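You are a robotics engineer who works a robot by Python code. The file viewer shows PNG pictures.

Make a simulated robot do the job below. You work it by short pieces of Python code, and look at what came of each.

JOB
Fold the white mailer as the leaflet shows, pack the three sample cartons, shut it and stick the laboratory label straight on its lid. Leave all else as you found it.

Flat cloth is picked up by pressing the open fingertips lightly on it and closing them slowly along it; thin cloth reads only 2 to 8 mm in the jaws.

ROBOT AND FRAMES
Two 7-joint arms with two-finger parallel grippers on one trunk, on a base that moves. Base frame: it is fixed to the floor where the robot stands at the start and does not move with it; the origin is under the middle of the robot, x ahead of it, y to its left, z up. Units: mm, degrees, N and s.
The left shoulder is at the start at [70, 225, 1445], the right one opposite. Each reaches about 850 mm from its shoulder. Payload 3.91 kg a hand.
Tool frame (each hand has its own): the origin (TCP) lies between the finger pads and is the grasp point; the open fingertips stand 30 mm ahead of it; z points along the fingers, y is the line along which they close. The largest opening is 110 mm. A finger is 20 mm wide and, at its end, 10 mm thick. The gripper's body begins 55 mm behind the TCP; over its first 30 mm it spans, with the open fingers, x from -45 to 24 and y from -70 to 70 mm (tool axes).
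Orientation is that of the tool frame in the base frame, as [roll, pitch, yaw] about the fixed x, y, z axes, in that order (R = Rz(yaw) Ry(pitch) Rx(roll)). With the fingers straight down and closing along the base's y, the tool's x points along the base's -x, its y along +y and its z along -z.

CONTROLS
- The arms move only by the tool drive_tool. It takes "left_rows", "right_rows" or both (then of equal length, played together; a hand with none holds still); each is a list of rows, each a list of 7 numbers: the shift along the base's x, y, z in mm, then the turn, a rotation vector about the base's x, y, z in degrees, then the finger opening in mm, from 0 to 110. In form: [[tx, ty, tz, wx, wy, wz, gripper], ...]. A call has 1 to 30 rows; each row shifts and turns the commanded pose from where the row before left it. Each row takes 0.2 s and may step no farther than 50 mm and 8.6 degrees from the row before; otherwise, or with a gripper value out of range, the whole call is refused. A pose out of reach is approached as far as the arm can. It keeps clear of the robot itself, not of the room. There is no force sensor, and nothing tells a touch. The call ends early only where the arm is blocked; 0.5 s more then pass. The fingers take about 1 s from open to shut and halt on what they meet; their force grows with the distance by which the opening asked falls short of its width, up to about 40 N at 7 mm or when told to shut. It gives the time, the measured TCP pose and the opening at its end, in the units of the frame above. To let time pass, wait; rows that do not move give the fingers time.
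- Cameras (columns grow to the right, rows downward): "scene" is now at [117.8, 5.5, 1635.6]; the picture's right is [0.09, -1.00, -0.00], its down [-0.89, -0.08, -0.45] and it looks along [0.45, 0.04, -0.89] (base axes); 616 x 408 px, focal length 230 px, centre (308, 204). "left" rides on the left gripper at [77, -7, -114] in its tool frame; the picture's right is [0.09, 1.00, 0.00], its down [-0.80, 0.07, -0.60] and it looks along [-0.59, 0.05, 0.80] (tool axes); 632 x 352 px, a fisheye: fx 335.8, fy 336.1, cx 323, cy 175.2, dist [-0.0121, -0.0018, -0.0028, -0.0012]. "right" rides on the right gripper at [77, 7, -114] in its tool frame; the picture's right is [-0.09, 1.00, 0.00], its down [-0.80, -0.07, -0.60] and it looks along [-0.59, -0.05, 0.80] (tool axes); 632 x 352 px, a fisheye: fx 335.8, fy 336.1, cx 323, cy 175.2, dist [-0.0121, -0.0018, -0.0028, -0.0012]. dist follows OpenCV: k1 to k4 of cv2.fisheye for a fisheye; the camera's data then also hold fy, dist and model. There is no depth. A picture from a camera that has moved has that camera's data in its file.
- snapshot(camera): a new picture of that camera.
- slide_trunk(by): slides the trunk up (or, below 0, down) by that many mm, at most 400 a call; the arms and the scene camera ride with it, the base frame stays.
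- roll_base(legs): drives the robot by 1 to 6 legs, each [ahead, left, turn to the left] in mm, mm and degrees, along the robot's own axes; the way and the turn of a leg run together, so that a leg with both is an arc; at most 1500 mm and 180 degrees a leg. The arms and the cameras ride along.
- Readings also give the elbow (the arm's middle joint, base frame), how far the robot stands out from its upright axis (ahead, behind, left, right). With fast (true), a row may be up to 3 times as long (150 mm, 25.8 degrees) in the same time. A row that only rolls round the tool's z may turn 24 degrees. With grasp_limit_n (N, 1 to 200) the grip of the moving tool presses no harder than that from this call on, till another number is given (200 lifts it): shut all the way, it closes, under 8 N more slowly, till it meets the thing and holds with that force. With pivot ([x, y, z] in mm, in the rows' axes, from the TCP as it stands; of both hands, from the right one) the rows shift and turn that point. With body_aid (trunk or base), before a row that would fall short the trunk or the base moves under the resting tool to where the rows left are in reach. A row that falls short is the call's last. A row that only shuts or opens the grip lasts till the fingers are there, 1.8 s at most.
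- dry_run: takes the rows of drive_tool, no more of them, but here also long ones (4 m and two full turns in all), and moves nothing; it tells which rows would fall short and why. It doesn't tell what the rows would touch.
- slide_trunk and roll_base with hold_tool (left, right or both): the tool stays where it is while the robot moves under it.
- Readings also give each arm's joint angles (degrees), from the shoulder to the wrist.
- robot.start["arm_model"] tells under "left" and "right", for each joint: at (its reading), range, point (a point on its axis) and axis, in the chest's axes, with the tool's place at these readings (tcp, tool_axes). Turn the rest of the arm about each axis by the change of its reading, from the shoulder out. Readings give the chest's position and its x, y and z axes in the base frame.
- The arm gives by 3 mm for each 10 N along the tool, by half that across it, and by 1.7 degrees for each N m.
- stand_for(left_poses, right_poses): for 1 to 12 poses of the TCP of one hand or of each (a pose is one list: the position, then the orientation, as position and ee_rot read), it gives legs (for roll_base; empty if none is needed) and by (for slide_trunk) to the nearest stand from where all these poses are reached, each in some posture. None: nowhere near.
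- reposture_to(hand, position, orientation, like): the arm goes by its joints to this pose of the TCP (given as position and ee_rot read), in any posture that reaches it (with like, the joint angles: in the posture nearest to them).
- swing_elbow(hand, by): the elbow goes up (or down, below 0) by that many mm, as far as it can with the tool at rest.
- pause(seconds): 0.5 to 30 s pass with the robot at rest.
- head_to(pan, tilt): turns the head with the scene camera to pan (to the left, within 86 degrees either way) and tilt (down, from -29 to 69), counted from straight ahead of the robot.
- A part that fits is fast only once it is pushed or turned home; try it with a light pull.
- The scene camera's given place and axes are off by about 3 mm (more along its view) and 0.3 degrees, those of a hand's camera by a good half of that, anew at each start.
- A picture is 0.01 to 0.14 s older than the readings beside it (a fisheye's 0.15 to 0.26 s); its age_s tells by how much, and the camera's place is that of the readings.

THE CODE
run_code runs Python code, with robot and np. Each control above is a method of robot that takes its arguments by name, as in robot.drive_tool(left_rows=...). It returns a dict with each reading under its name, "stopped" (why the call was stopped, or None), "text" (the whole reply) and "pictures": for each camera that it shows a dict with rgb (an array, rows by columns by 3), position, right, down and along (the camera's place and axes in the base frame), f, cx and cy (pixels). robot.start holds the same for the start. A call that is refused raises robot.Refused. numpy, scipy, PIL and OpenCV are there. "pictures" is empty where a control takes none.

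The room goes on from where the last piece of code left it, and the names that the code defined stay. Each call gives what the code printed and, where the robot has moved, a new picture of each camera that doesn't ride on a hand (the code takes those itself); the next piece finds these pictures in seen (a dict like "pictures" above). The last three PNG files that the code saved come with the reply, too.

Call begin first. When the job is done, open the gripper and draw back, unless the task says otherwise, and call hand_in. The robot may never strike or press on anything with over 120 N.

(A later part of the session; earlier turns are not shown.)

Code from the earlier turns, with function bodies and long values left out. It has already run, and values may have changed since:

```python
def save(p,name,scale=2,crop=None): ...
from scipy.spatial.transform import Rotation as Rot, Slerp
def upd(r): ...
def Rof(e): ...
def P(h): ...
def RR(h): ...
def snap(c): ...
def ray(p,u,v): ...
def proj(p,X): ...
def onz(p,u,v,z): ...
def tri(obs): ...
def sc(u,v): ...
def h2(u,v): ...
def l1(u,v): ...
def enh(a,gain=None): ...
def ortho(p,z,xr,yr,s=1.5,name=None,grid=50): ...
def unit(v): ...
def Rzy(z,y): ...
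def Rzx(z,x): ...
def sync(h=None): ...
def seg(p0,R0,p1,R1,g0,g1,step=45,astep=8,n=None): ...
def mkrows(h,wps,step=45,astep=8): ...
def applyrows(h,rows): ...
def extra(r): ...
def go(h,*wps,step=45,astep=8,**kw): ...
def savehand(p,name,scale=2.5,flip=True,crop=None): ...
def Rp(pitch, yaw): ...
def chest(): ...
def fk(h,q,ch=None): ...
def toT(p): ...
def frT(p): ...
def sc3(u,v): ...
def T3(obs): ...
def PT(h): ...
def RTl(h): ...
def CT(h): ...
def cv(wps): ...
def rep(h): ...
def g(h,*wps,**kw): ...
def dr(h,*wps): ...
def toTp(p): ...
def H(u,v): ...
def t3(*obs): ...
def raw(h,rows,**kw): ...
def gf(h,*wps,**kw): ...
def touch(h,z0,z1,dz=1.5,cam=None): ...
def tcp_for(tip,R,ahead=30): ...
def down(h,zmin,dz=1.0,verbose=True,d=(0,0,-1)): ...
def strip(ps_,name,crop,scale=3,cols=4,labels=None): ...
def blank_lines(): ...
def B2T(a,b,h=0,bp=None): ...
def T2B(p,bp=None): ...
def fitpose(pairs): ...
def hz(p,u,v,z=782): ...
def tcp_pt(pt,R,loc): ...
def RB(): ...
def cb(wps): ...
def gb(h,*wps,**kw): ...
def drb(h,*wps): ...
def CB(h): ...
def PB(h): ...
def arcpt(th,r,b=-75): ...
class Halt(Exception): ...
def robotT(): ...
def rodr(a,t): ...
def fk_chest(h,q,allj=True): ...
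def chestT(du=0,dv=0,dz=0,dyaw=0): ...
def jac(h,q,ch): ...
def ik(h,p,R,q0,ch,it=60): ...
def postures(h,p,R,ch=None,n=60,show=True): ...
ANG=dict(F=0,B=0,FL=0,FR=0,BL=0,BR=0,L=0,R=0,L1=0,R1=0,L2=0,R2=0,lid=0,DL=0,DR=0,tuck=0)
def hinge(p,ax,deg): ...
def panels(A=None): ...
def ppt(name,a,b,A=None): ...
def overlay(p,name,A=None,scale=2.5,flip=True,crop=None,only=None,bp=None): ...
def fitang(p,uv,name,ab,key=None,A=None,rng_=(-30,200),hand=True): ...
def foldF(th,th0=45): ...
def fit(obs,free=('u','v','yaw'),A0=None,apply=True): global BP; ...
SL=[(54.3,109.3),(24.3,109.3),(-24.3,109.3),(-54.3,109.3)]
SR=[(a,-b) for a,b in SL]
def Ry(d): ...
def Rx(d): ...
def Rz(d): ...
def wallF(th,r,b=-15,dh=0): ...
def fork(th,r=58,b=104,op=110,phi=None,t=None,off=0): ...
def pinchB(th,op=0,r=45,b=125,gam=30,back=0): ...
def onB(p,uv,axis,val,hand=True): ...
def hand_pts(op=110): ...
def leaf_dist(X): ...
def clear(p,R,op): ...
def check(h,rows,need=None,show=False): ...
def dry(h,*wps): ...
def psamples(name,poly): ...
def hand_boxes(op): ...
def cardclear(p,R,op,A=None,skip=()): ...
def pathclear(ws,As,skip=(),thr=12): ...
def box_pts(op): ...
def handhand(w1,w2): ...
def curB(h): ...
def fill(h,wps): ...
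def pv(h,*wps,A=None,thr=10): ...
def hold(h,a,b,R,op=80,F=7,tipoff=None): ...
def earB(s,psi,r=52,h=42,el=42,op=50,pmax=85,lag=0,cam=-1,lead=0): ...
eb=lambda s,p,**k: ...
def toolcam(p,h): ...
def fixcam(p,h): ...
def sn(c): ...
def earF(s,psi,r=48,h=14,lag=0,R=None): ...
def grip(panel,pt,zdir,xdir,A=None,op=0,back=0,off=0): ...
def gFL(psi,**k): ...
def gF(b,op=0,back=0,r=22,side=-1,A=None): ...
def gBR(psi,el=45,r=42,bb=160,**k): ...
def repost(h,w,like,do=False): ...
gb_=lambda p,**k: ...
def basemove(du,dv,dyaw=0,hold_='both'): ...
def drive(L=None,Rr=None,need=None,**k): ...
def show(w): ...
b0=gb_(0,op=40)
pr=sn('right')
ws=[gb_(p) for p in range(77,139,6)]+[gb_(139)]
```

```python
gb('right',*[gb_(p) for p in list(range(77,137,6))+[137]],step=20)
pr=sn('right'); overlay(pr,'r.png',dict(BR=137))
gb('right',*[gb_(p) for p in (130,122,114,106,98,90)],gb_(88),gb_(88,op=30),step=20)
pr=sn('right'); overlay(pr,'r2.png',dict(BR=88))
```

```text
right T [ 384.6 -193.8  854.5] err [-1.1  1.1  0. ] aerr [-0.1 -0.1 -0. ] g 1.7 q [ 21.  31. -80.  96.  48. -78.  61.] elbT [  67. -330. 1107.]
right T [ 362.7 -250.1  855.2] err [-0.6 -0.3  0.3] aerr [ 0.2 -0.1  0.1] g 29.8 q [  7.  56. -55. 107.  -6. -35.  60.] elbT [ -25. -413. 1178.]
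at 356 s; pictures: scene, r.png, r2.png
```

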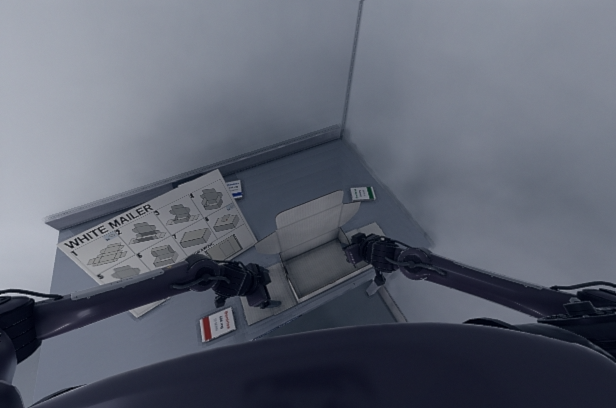

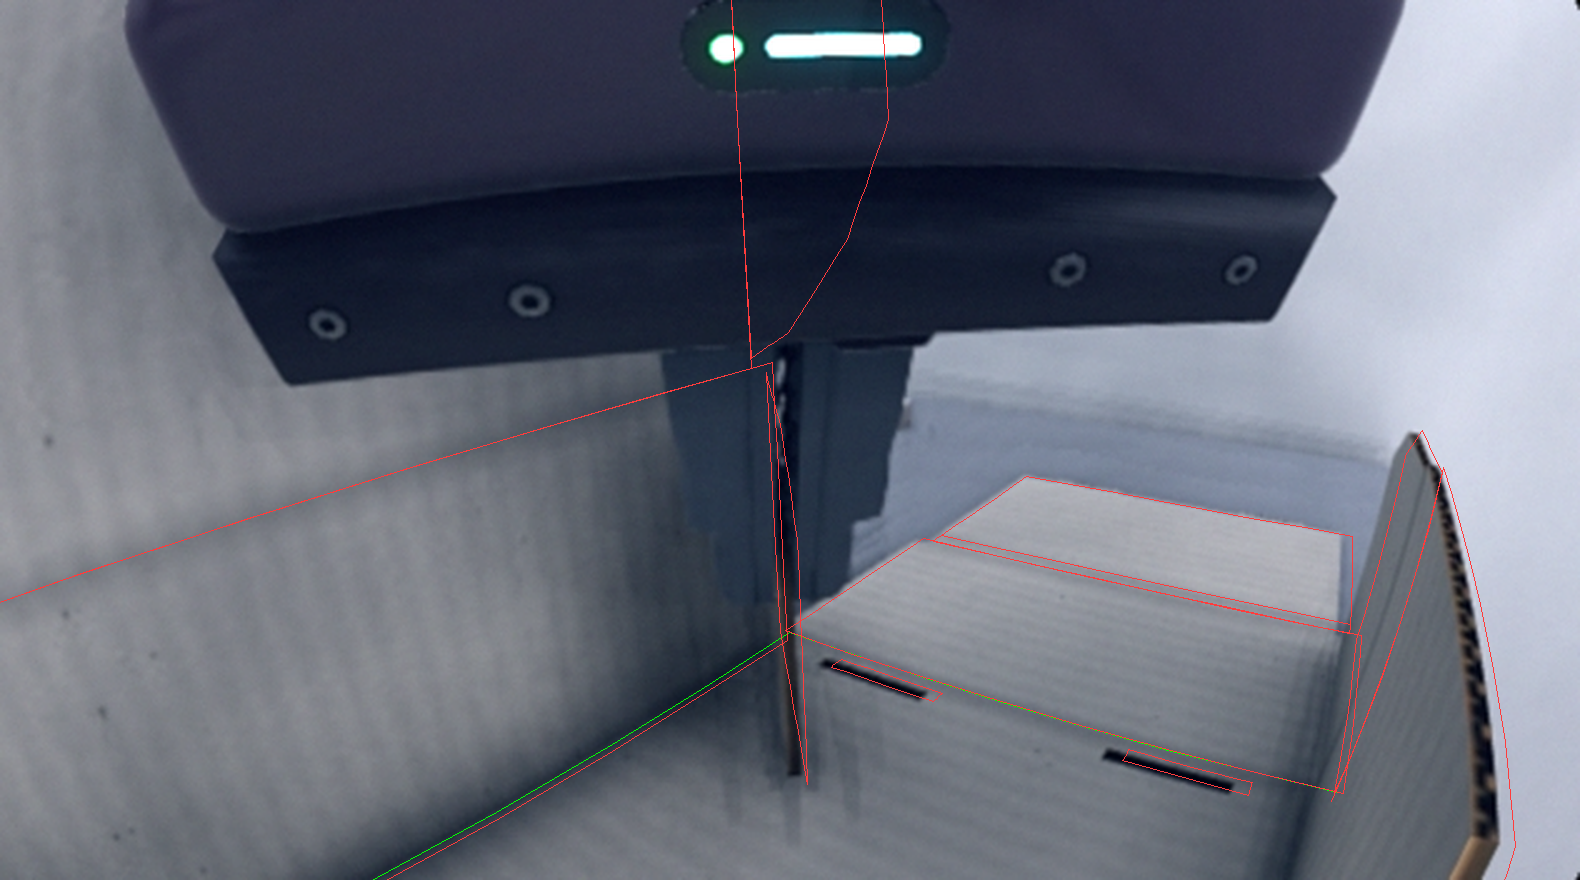

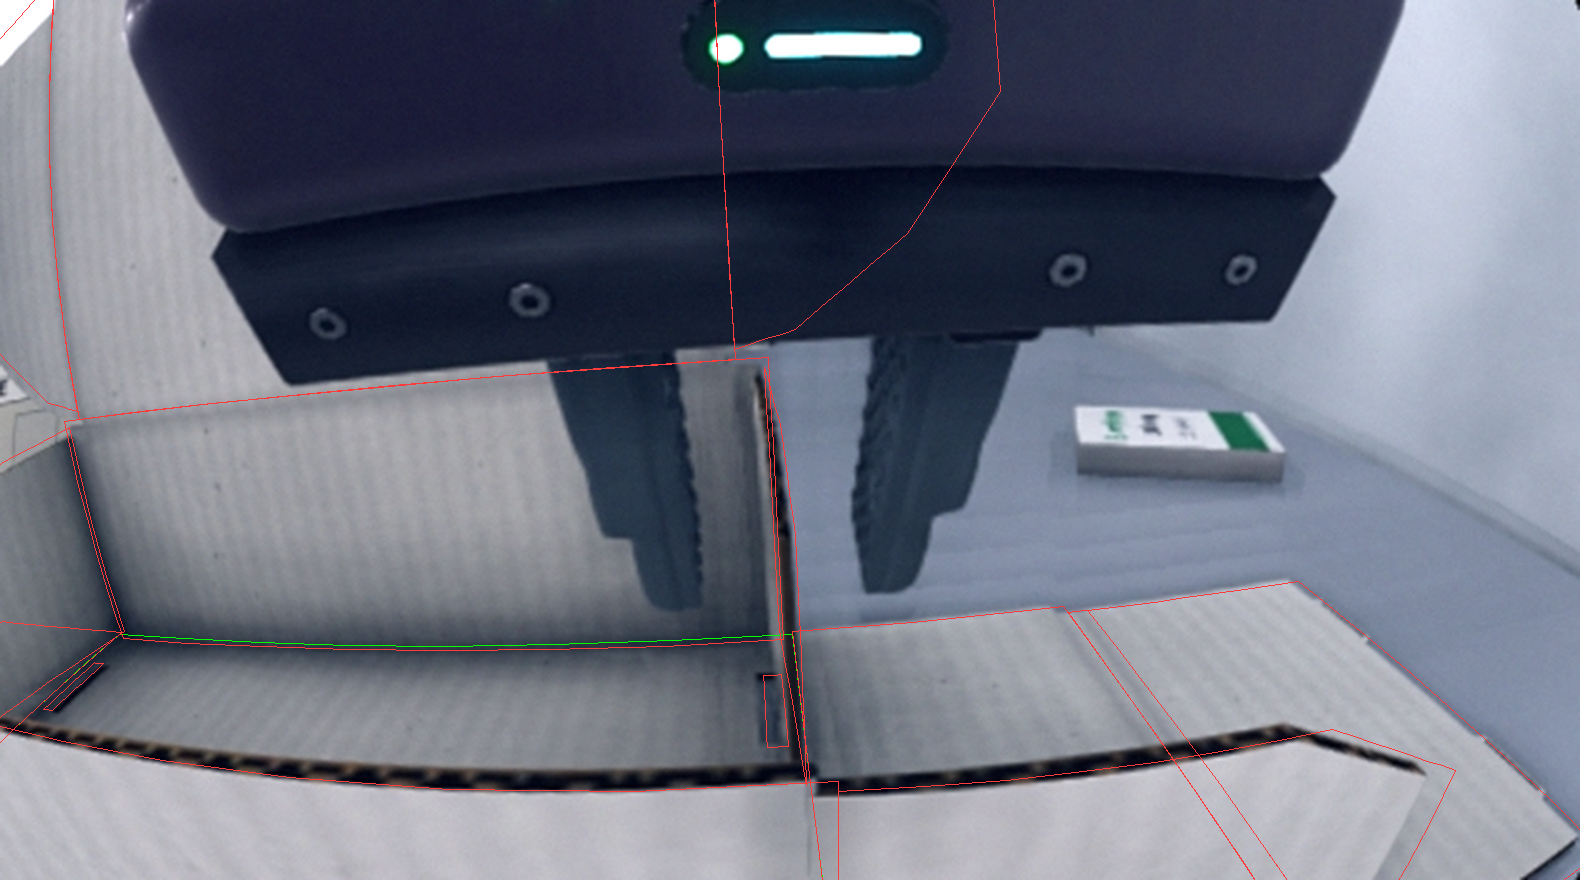

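```python
ANG['BR']=87
def gFR(psi,**k): return grip('FR',(-103,-160),[1,0,0],[0,1,0],dict(FR=psi),**k)
w1=gb_(88,op=30,back=55); show(w1)
f0=gFR(0,op=40); f00=gFR(0,op=40,back=70); show(f0); show(f00)
pv('right',w1,(f00[0]+[0,20,10],Rp(0,0),40),f00,f0)
drb('right',w1,(f00[0]+[0,20,10],Rp(0,0),40),f00,f0,*[gFR(p) for p in range(0,137,17)])
ws=[gFR(p) for p in range(0,138,8)]
print([round(handhand(w,curB('left'))) for w in ws]); pathclear(ws,[dict(FR=p) for p in range(0,138,8)])
```

```text
[ -28.7 -117.   115.8] x [-0.8 -0.  -0.6] y [-0.  1.  0.] z [ 0.6  0.  -0.8] 30
[ -77.9 -160.    57.4] x [0. 1. 0.] y [1.  0.  0.1] z [ 0.1  0.  -1. ] 40
[ -81.5 -160.   127.3] x [0. 1. 0.] y [1.  0.  0.1] z [ 0.1  0.  -1. ] 40
{}
hand-hand 210
right {'wall': 224, 'back': 538, 'leaf': 312, 'table': 116, 'tips': 29}
right hand would fall short: row 7, 8, 9 (row 7: joint 5, 7 at its end (1 is at the shoulder); short by 1.0 mm and 6.0 degrees; another posture of the arm reaches the last pose; with body_aid the robot looks for a place from which the rows are in reach) 
right {'wall': 224, 'back': 538, 'leaf': 287, 'table': 114, 'tips': 29}
right hand would fall short: row 7, 8, 9 (row 7: joint 5, 7 at its end (1 is at the shoulder); short by 1.0 mm and 6.0 degrees; another posture of the arm reaches the last pose; with body_aid the robot looks for a place from which the rows are in reach) 
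[230, 229, 228, 229, 232, 236, 236, 227, 220, 214, 209, 205, 197, 188, 182, 178, 178, 180]
{('f+', 'FR'): (-1, 17), ('f-', 'FR'): (-1, 17)}
at 356 s; pictures: scene
```

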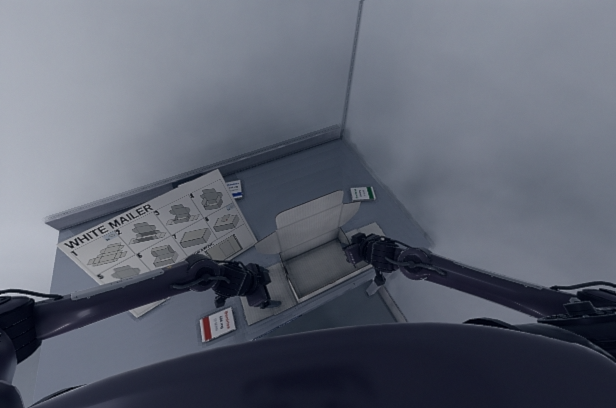

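```python
def gFR(psi,el=25,r=33,bb=170,**k):
    e=np.radians(el); return grip('FR',(-74.5-r,-bb),[np.cos(e),-np.sin(e),0],[np.sin(e),np.cos(e),0],dict(FR=psi),**k)
for el in (20,28,35):
    print('el',el)
    f0=gFR(0,el,op=40); f00=(f0[0]+[0,0,65],f0[1],40); show(f0)
    drb('right',w1,(f00[0]+[0,20,10],Rp(el,-10),40),f00,f0,*[gFR(p,el) for p in range(0,137,17)])
    ws=[gFR(p,el) for p in range(0,138,8)]
    print(min(round(handhand(w,curB('left'))) for w in ws)); pathclear(ws,[dict(FR=p) for p in range(0,138,8)])
```

```text
el 20
[ -78.  -159.7   60.1] x [ 0.   0.9 -0.3] y [ 1.  -0.   0.1] z [ 0.1 -0.3 -0.9] 40
right {'wall': 239, 'back': 538, 'leaf': 308, 'table': 106, 'tips': 31}
every row is in reach 
191
{('f+', 'FR'): (-1, 17), ('f-', 'FR'): (-1, 17), ('f+', 'F'): (10, 17)}
el 28
[ -77.9 -155.9   58.4] x [ 0.   0.9 -0.5] y [ 1.  -0.   0.1] z [ 0.1 -0.5 -0.9] 40
right {'wall': 247, 'back': 538, 'leaf': 311, 'table': 98, 'tips': 29}
every row is in reach 
167
{('f+', 'FR'): (-1, 17), ('f-', 'FR'): (-1, 17), ('f+', 'F'): (4, 17)}
el 35
[ -77.8 -152.8   56.5] x [ 0.   0.8 -0.6] y [1.  0.  0.1] z [ 0.  -0.6 -0.8] 40
right {'wall': 238, 'back': 538, 'leaf': 301, 'table': 82, 'tips': 28}
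every row is in reach 
145
{('f+', 'F'): (-1, 17), ('f-', 'F'): (9, 17), ('body', 'F'): (11, 10), ('cam', 'F'): (4, 1), ('f+', 'FR'): (-1, 17), ('f-', 'FR'): (-1, 17)}
at 356 s; pictures: scene
```

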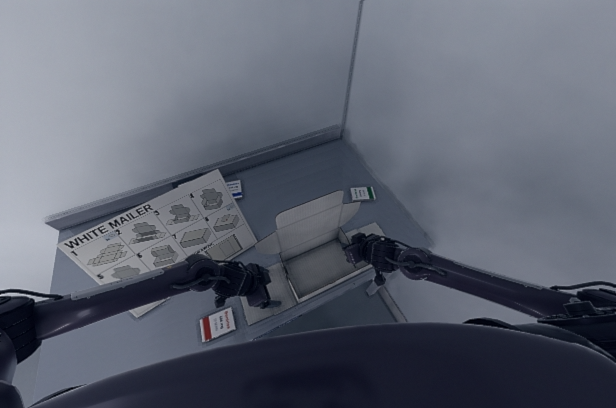

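```python
el=20
f0=gFR(0,el,op=40); f00=(f0[0]+[0,0,65],f0[1],40)
pv('right',w1,(f00[0]+[0,20,10],Rp(el,-10),40),f00,f0)
gb('right',w1,(f00[0]+[0,20,10],Rp(el,-10),40),f00)
pr=sn('right'); overlay(pr,'r.png')
```

```text
{}
hand-hand 191
right {'wall': 239, 'back': 538, 'leaf': 312, 'table': 107, 'tips': 31}
every row is in reach 
right T [ 280.8 -293.9  908.8] err [-0.2 -0.1  0.7] aerr [-0.2  0.4 -0. ] g 40.0 q [-18.  26. -14. 118. -12. -93. 108.] elbT [ -83. -275. 1095.]
at 361 s; pictures: scene, r.png
```

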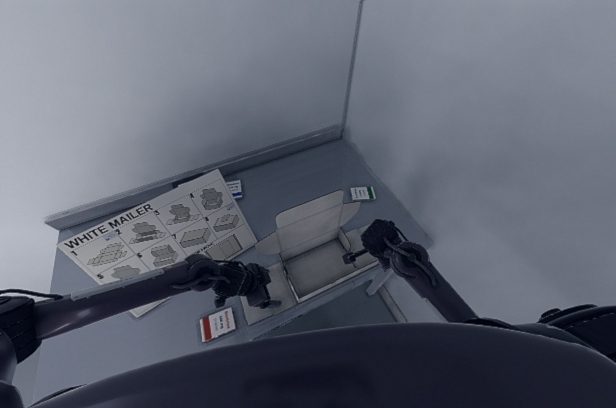

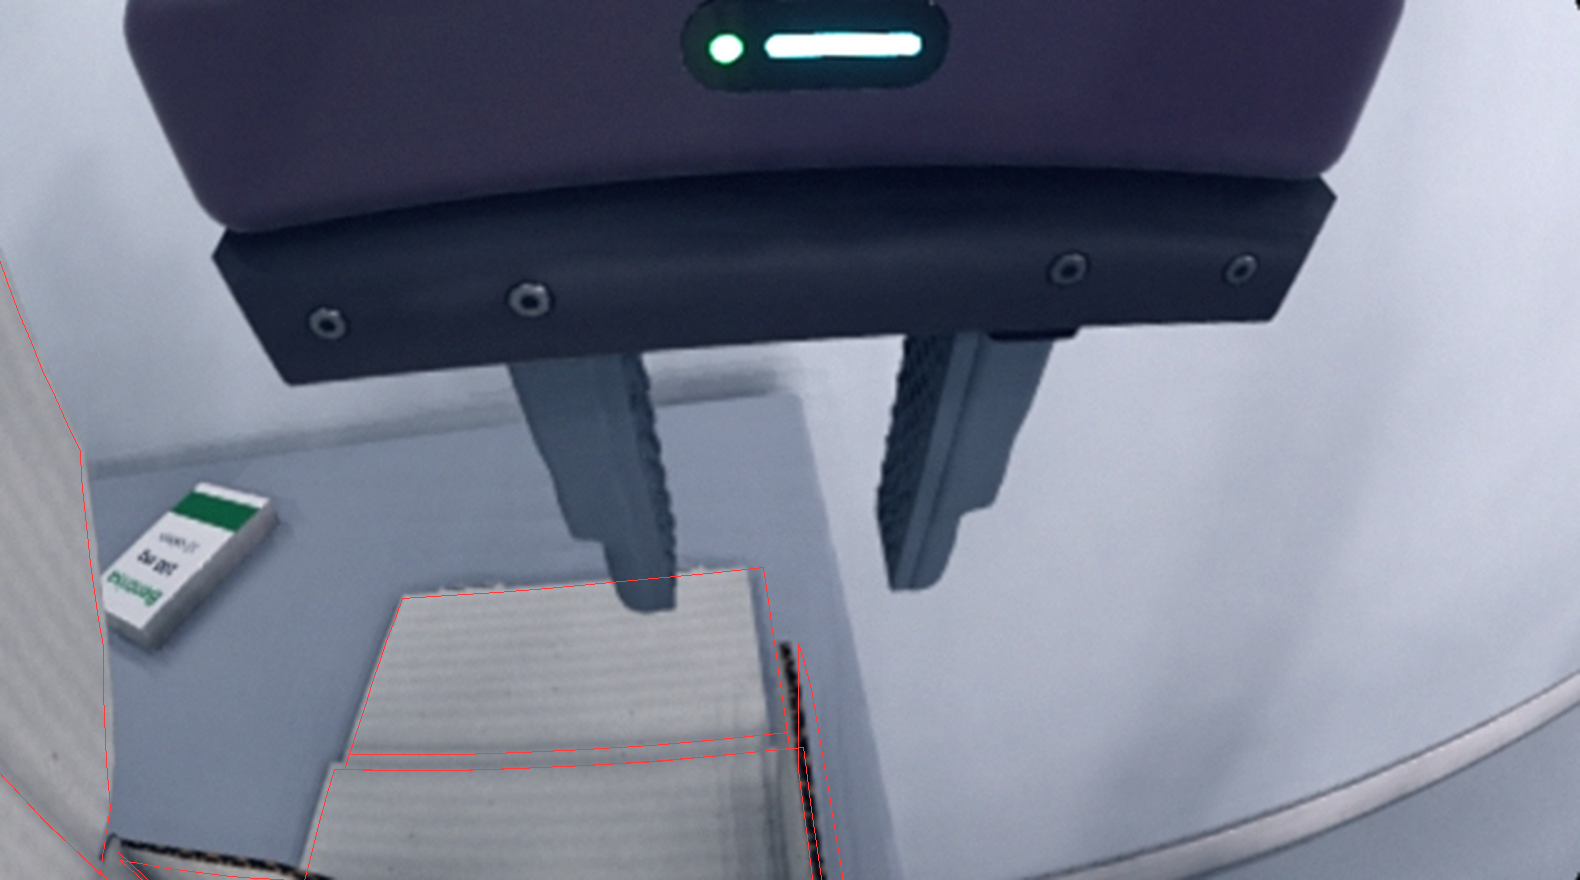

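```python
BP=[361.5,-134,0]
gb('right',gFR(0,el,op=40),step=25)
gb('right',gFR(0,el,op=0))
gb('right',*[gFR(p,el) for p in range(7,71,7)],step=20)
pr=sn('right'); overlay(pr,'r.png',dict(FR=70))
```

```text
right T [ 281.9 -293.7  843.8] err [-1.6  0.   0.7] aerr [-0.2  0.3  0.2] g 40.0 q [-14.  30. -22. 107.  -9. -83. 113.] elbT [ -77. -296. 1098.]
right T [ 283.3 -293.9  843. ] err [-0.2 -0.2 -0.1] aerr [-0.   0.3  0.1] g 2.1 q [-14.  30. -22. 107.  -9. -83. 113.] elbT [ -77. -296. 1098.]
right T [ 324.9 -261.8  845.5] err [-2.7  1.4  0.1] aerr [-0.1 -0.3  0.6] g 1.9 q [ -2.  49. -38. 108. -27. -53.  82.] elbT [ -46. -383. 1149.]
at 365 s; pictures: scene, r.png
```

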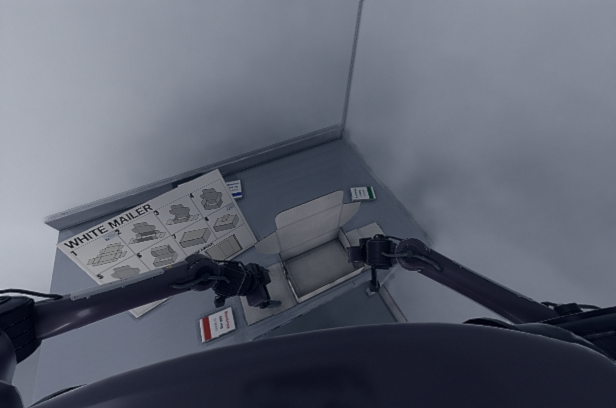

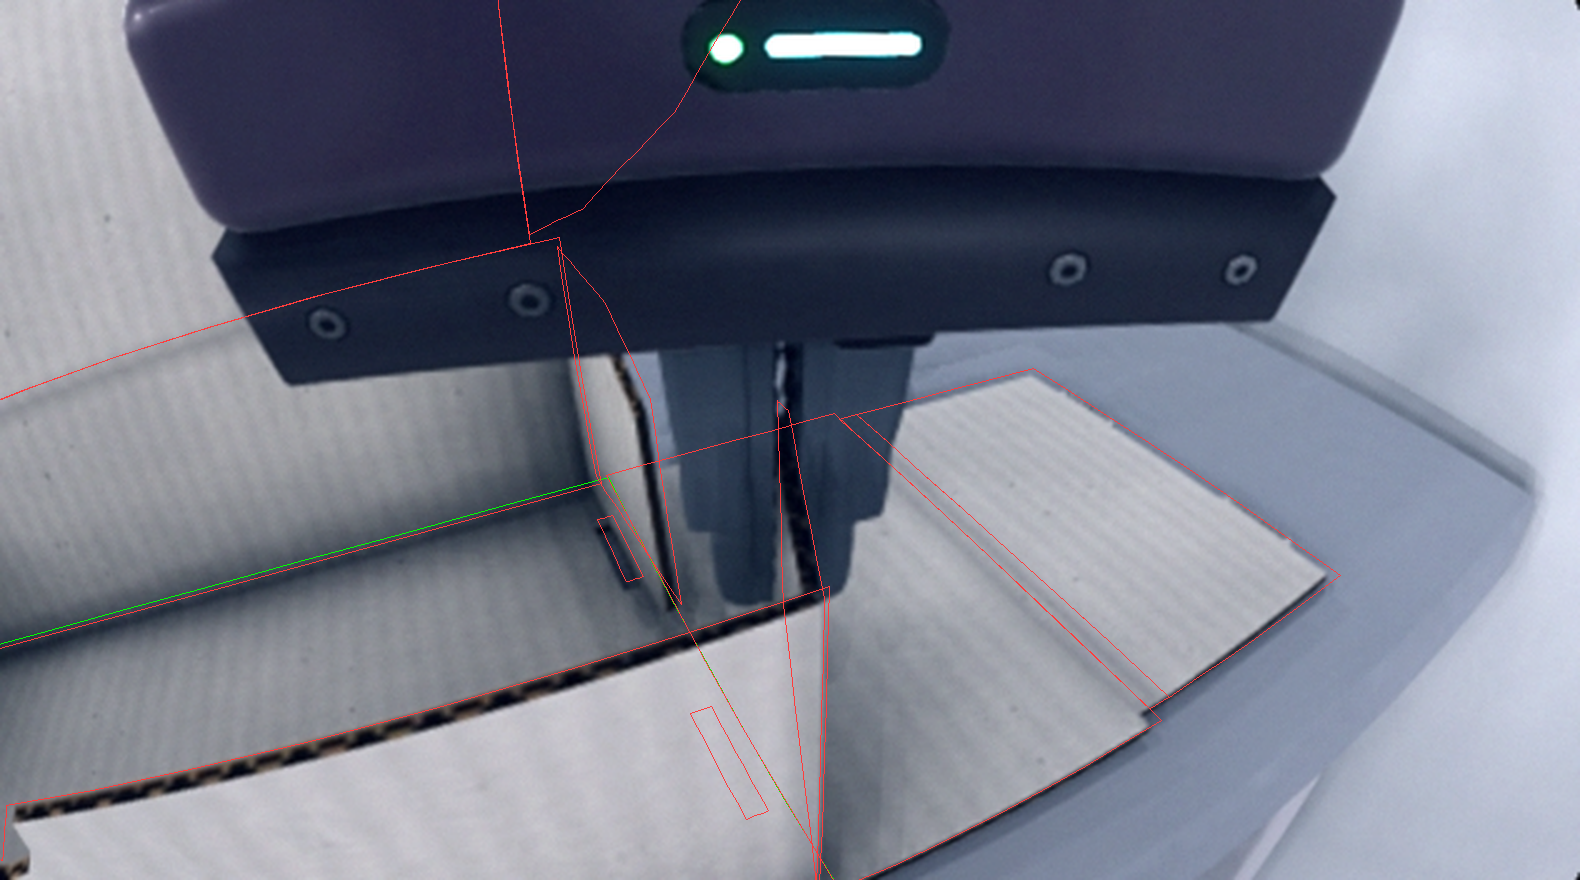

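```python
BP=[360.5,-133,0]
gb('right',*[gFR(p,el) for p in list(range(77,139,6))+[139]],step=20)
gb('right',*[gFR(p,el) for p in (130,122,114,106,98,90)],gFR(88,el),gFR(88,el,op=24),step=20)
w=gFR(88,el,op=24)
gb('right',(w[0]+[0,0,70],w[1],24))
ANG['FR']=88
pr=sn('right'); overlay(pr,'r.png')
```

```text
right T [ 312.7 -213.1  844.5] err [-1.  -2.2 -0.2] aerr [-0.1 -0.2  0.1] g 1.9 q [ 11.  54. -48. 105. -45. -28.  36.] elbT [  -9. -412. 1172.]
right T [ 328.9 -247.8  845.1] err [-0.6  0.1 -0.5] aerr [-0.  -0.3 -0.1] g 24.1 q [  1.  51. -41. 108. -30. -46.  71.] elbT [ -36. -396. 1158.]
right T [ 329.  -248.1  915.6] err [-0.4 -0.2  0. ] aerr [-0.4 -0.4 -0. ] g 24.1 q [  2.  54. -32. 118. -49. -49.  86.] elbT [ -35. -403. 1172.]
at 372 s; pictures: scene, r.png
```

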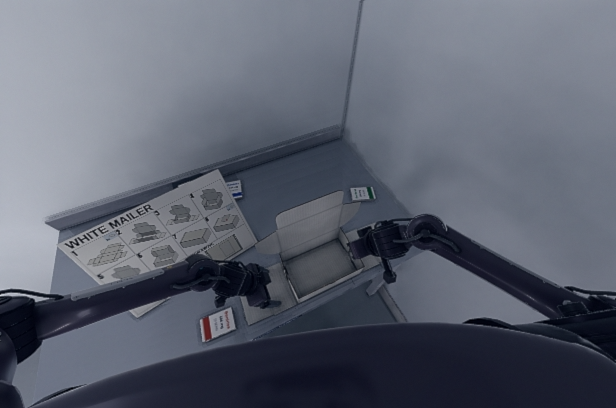

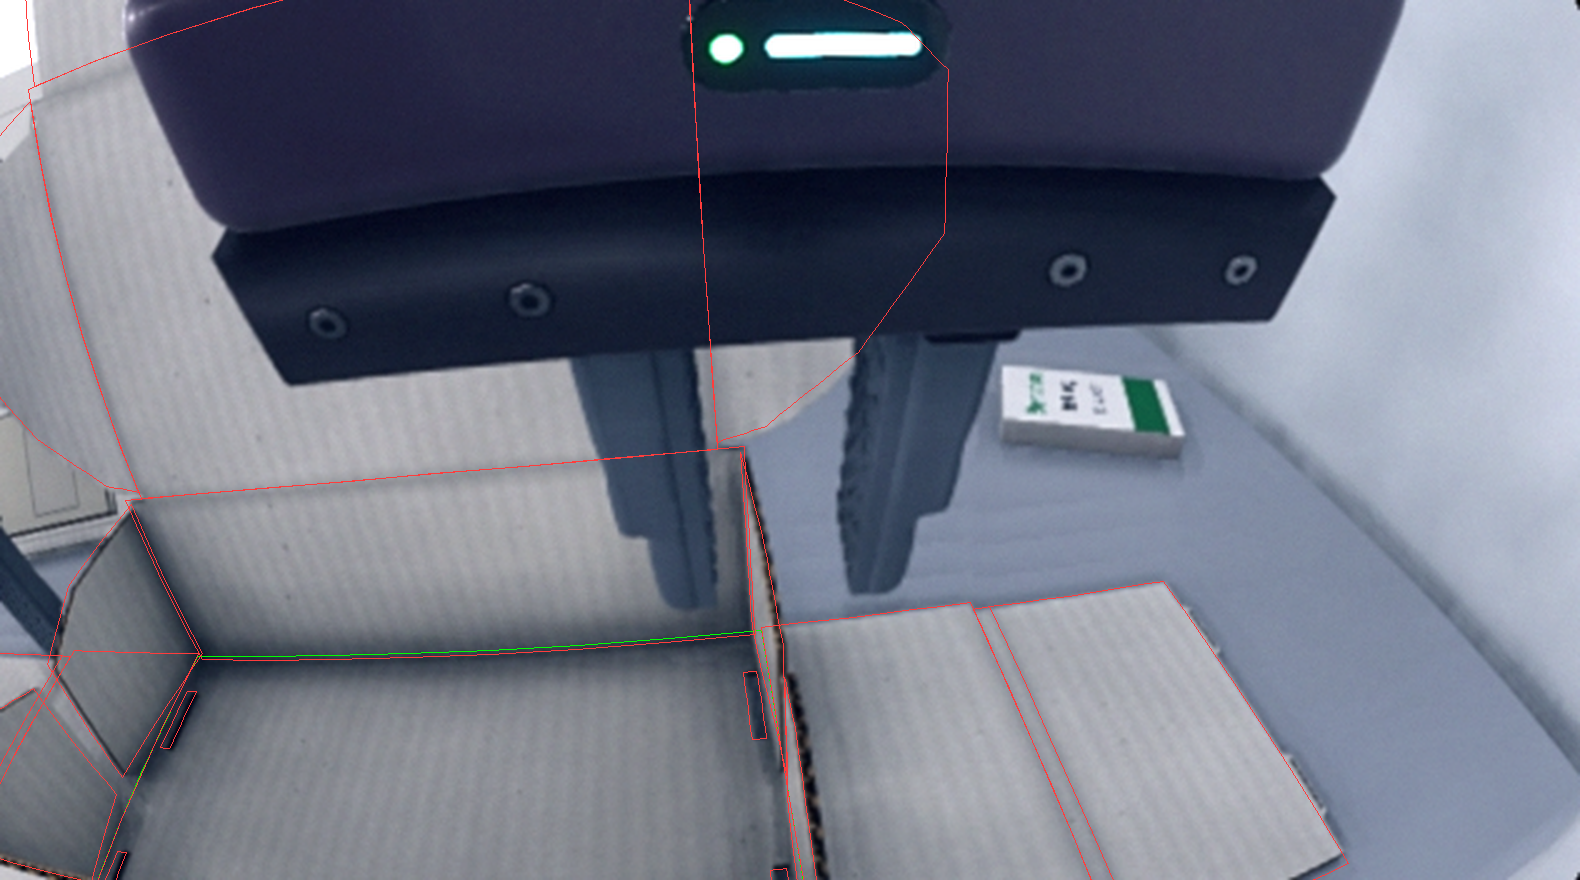

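```python
def gF2(b,e=20,r=24,A=None,**k):
    # e>0: hand leans to the right (camera right); e<0: leans to the left (camera left)
    s=1 if e>=0 else -1; E=np.radians(abs(e))
    return grip('F',(-74.5-r,b),[np.cos(E),s*np.sin(E),0],[np.sin(E),-s*np.cos(E),0],A,**k)
h0=gF2(-40,op=40); h00=(h0[0]+[0,0,75],h0[1],40); show(h0)
cur=curB('right')
pv('right',(cur[0]+[-20,0,10],Rp(20,45),40),h00,h0)
def rollpose(s,tipbh,lam,op,a=-5,pitch=15):
    "s=+1 left,-1 right; tipbh = pad-side tip of the inner finger (|b|,h); lam = outward lean"
    R=Rot.from_euler('x',-s*lam,degrees=True)*Rp(pitch,0)
    tip=np.array([a,s*tipbh[0],tipbh[1]],float)
    return (tcp_pt(tip,R,[0,-s*op/2,30]),R,op)
show(rollpose(1,(270,40),45,0)); show(rollpose(1,(107,22),0,10))
```

```text
[-77.5 -50.3  51.1] x [ 0.  -0.9 -0.3] y [-1.  -0.  -0.1] z [ 0.1  0.3 -0.9] 40
{}
hand-hand 187
right {'wall': 225, 'back': 559, 'leaf': 292, 'table': 98, 'tips': 22}
every row is in reach 
[-12.8 290.5  60.5] x [-1.  -0.2 -0.2] y [ 0.   0.7 -0.7] z [ 0.3 -0.7 -0.7] 0
[-12.8 112.   51. ] x [-1.   0.  -0.3] y [0. 1. 0.] z [ 0.3  0.  -1. ] 10
at 372 s; pictures: scene
```

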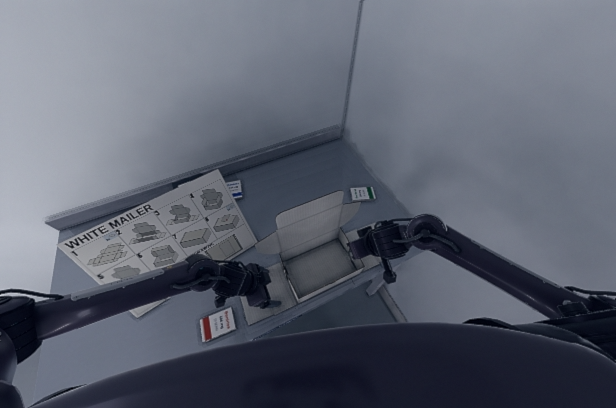

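```python
gb('right',(cur[0]+[-20,0,10],Rp(20,45),40),h00)
pr=sn('right'); overlay(pr,'r.png')
gb('right',h0,step=25)
pr2=sn('right'); overlay(pr2,'r2.png')
```

```text
right T [ 281.7 -183.4  907.9] err [-1.3 -0.2 -1.2] aerr [ 0.3 -0.3  0. ] g 40.1 q [ 19.  53. -46. 112. -72. -22.  17.] elbT [  17. -418. 1180.]
right T [ 281.8 -181.7  833.4] err [-1.2  1.6 -0.7] aerr [ 0.4 -0.3 -0.1] g 40.1 q [ 16.  48. -50. 100. -61. -24.   4.] elbT [  16. -397. 1157.]
at 376 s; pictures: scene, r.png, r2.png
```

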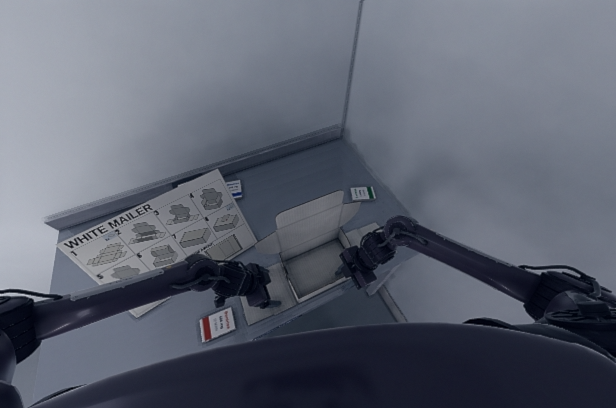

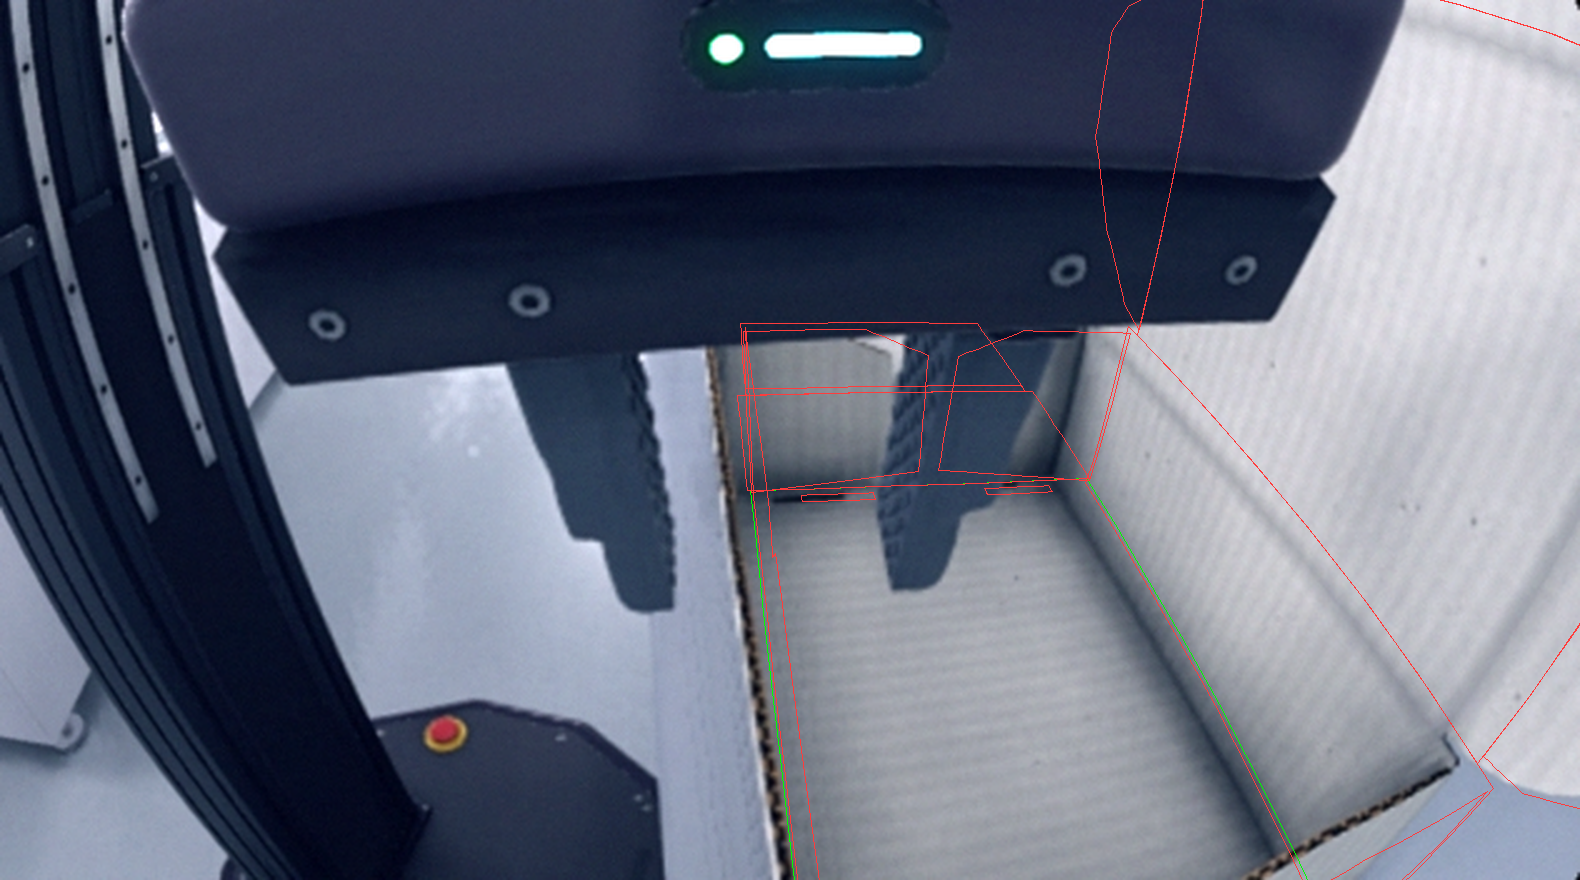

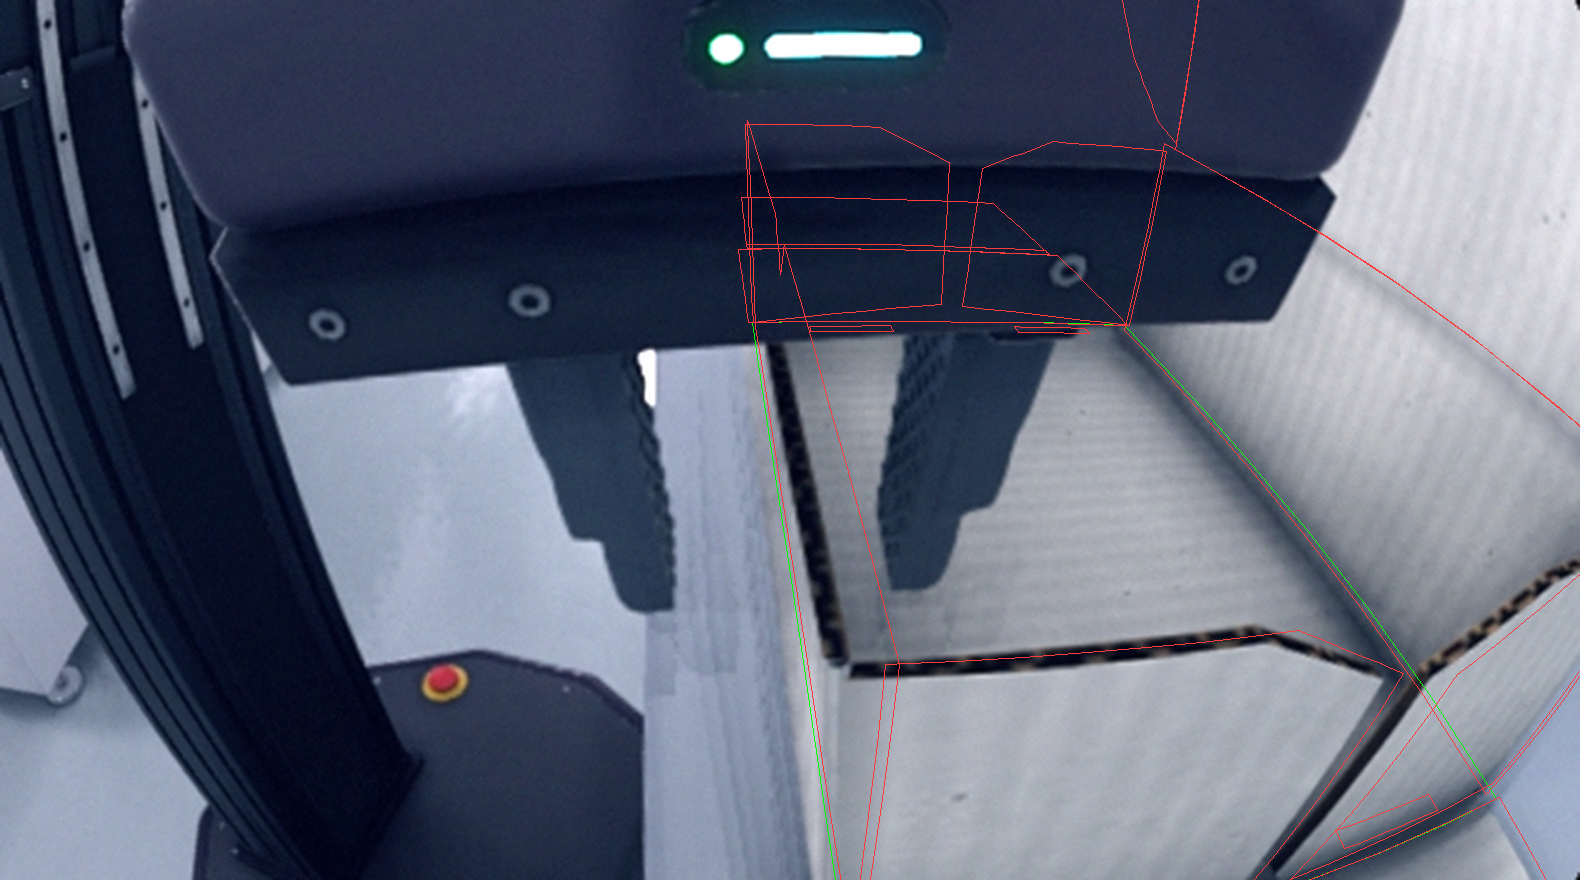

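```python
robot.pause(seconds=0.5)
pr2=sn('right'); overlay(pr2,'r2.png'); savehand(pr2,'r3.png')
print(SL,SR)
```

```text
[(54.3, 109.3), (24.3, 109.3), (-24.3, 109.3), (-54.3, 109.3)] [(54.3, -109.3), (24.3, -109.3), (-24.3, -109.3), (-54.3, -109.3)]
at 376 s; pictures: scene, r2.png, r3.png
```

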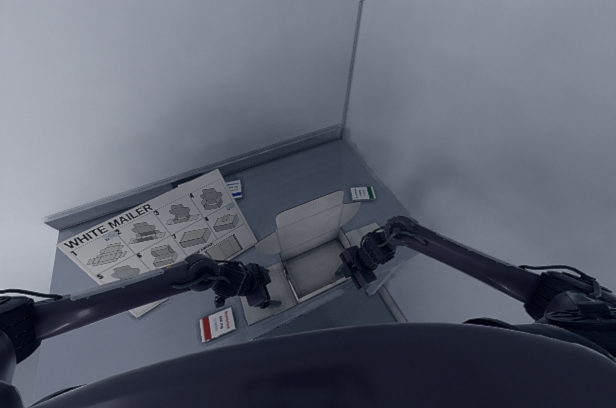

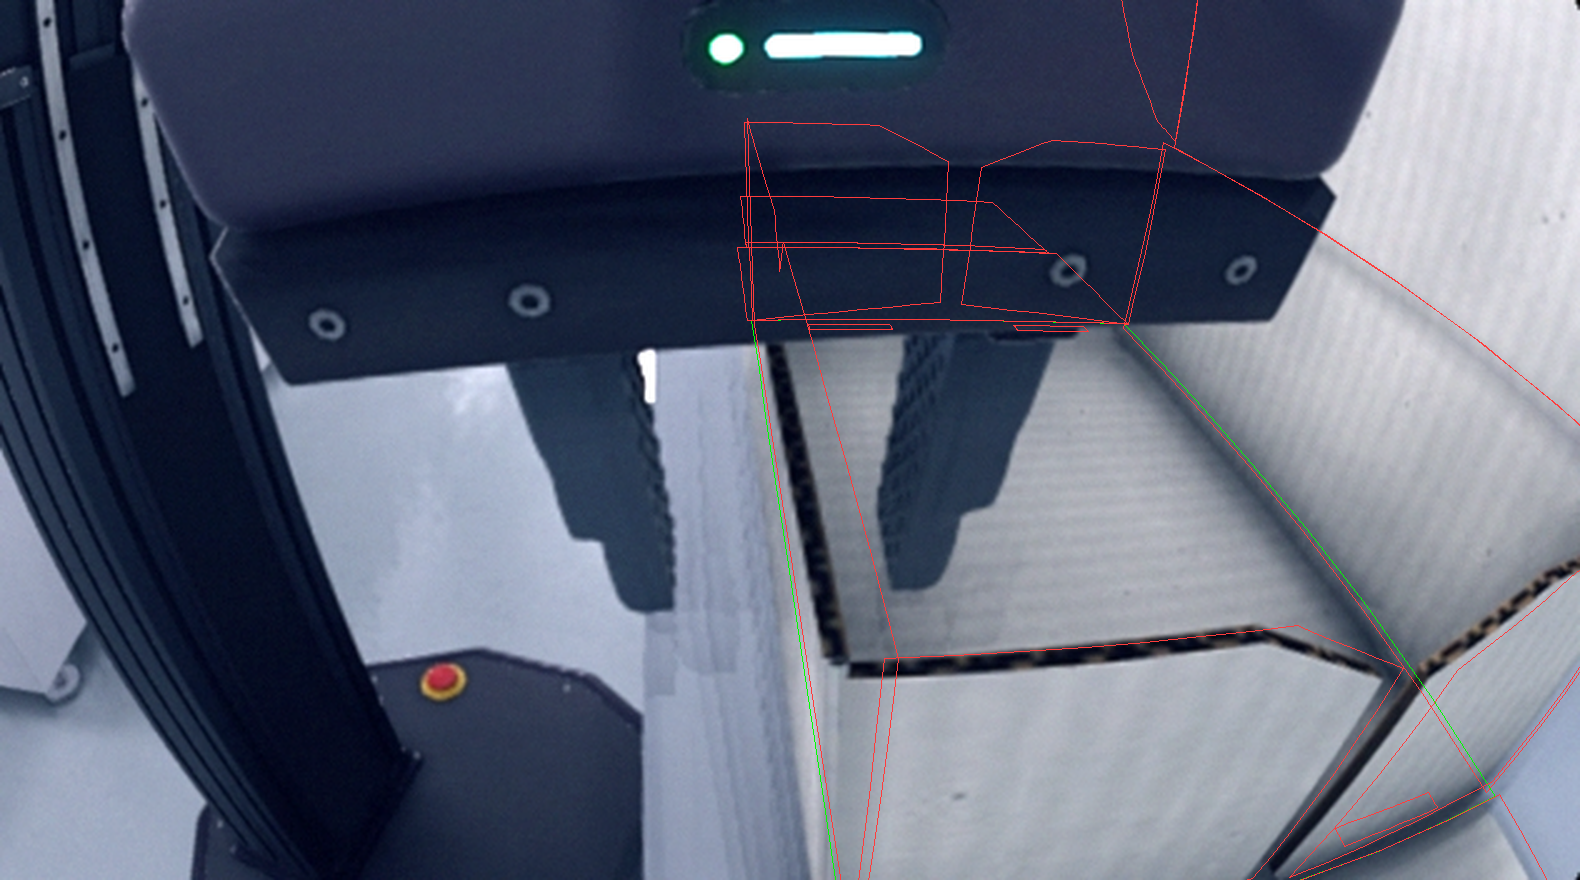

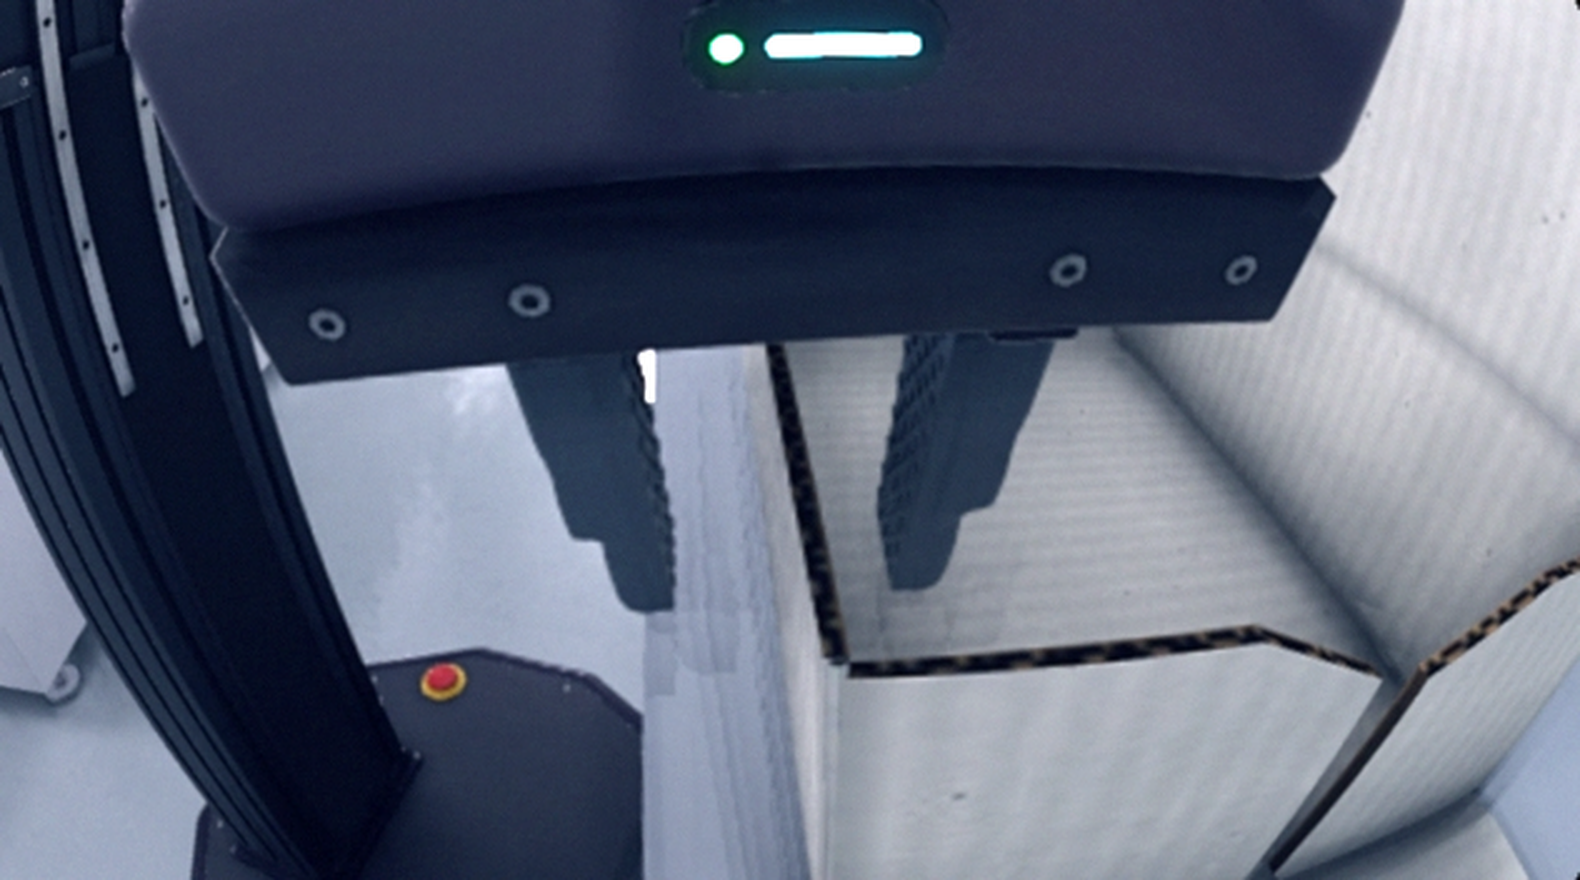

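```python
BP=[359.5,-133,0]
hR=gF2(-40,op=0)
gb('right',gF2(-40,op=40),hR)
cur=curB('left'); show(cur)
gb('left',(cur[0]+[0,0,12],cur[1],100),step=6,quiet=True)
gb('left',(cur[0]+[0,20,70],cur[1],40))
# planned path of the inner finger's pad-side tip: (b,h), lean, opening
PATH=[((300,45),45,0),((272,42),45,0),((268,60),45,0),((255,85),45,0),((232,105),45,0),((232,105),45,70),((205,118),42,70),((175,130),40,70),((145,137),40,70),((118,137),40,70),((95,130),40,70),((75,118),40,70),((62,102),34,70),((54,80),21,69),((58,58),15,62),((71,38),10,48),((88,26),5,30),((104,22),0,13)]
ws=[rollpose(1,*p) for p in PATH]
cur=curB('left')
pre=[(cur[0]+[0,50,20],Rp(22,-45),0),(ws[0][0]+[0,0,40],ws[0][1],0)]
drb('left',*pre,*ws)
print([round(handhand(w,hR)) for w in ws]); pathclear(ws,[None]*len(ws))
```

```text
right T [ 281.9 -181.7  833.4] err [-0.1  1.5 -0.7] aerr [ 0.3 -0.2 -0.1] g 2.6 q [ 16.  49. -50. 100. -61. -24.   4.] elbT [  18. -398. 1157.]
[  0.5 181.2  23.6] x [ 0.   0.9 -0.4] y [ 1. -0.  0.] z [ 0.  -0.4 -0.9] 100.0
left T [359.3  69.3 877.5] err [-0.7  1.1  0.9] aerr [-0.2 -0.   0.2] g 39.6 q [ 46.  55. -91. 114. -40. -26.  55.] elbT [ 338.  442. 1224.]
left {'wall': 497, 'back': 502, 'leaf': 120, 'table': 50, 'tips': 23}
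every row is in reach 
[327, 299, 293, 276, 251, 251, 224, 195, 166, 140, 118, 99, 88, 81, 67, 64, 66, 66]
{('f+', 'FL'): (-1, 17), ('f+', 'BL'): (0, 17), ('f-', 'FL'): (11, 17)}
at 379 s; pictures: scene
```

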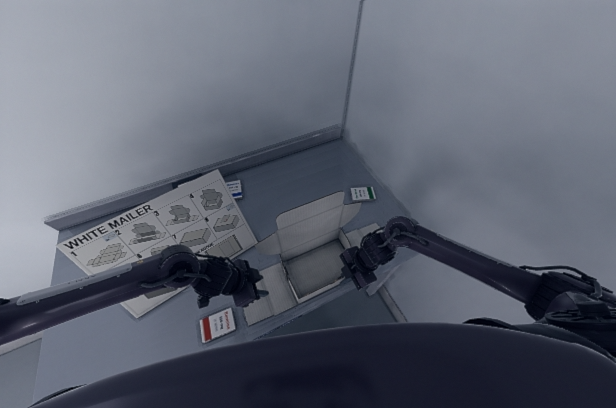

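```python
gb('left',*pre,ws[0])
pl=sn('left'); overlay(pl,'l.png')
def tiltw(w,s,ang):
    "roll the box about its far hinge so that side s lifts"
    Rr=Rot.from_euler('x',s*ang,degrees=True); c=np.array([0,-s*115.5,-2.5])
    return (c+Rr.apply(np.array(w[0])-c),Rr*w[1],w[2])
gb('right',*[tiltw(hR,1,a) for a in (2,4,6,8,9.5)])
robot.pause(seconds=0.5)
pl2=sn('left'); overlay(pl2,'l2.png')
```

```text
left T [349.8 188.2 846.2] err [ 3.1  0.7 -2.3] aerr [0.3 0.  0.2] g 0.0 q [ 16.  75. -89. 110.  13.   2. 115.] elbT [ 249.  524. 1267.]
right T [ 283.4 -192.4  844.3] err [1.5 0.6 0.2] aerr [-0.3 -0.1 -0. ] g 2.7 q [ 15.  51. -47.  97. -62. -11.   0.] elbT [   9. -403. 1169.]
at 385 s; pictures: scene, l.png, l2.png
```

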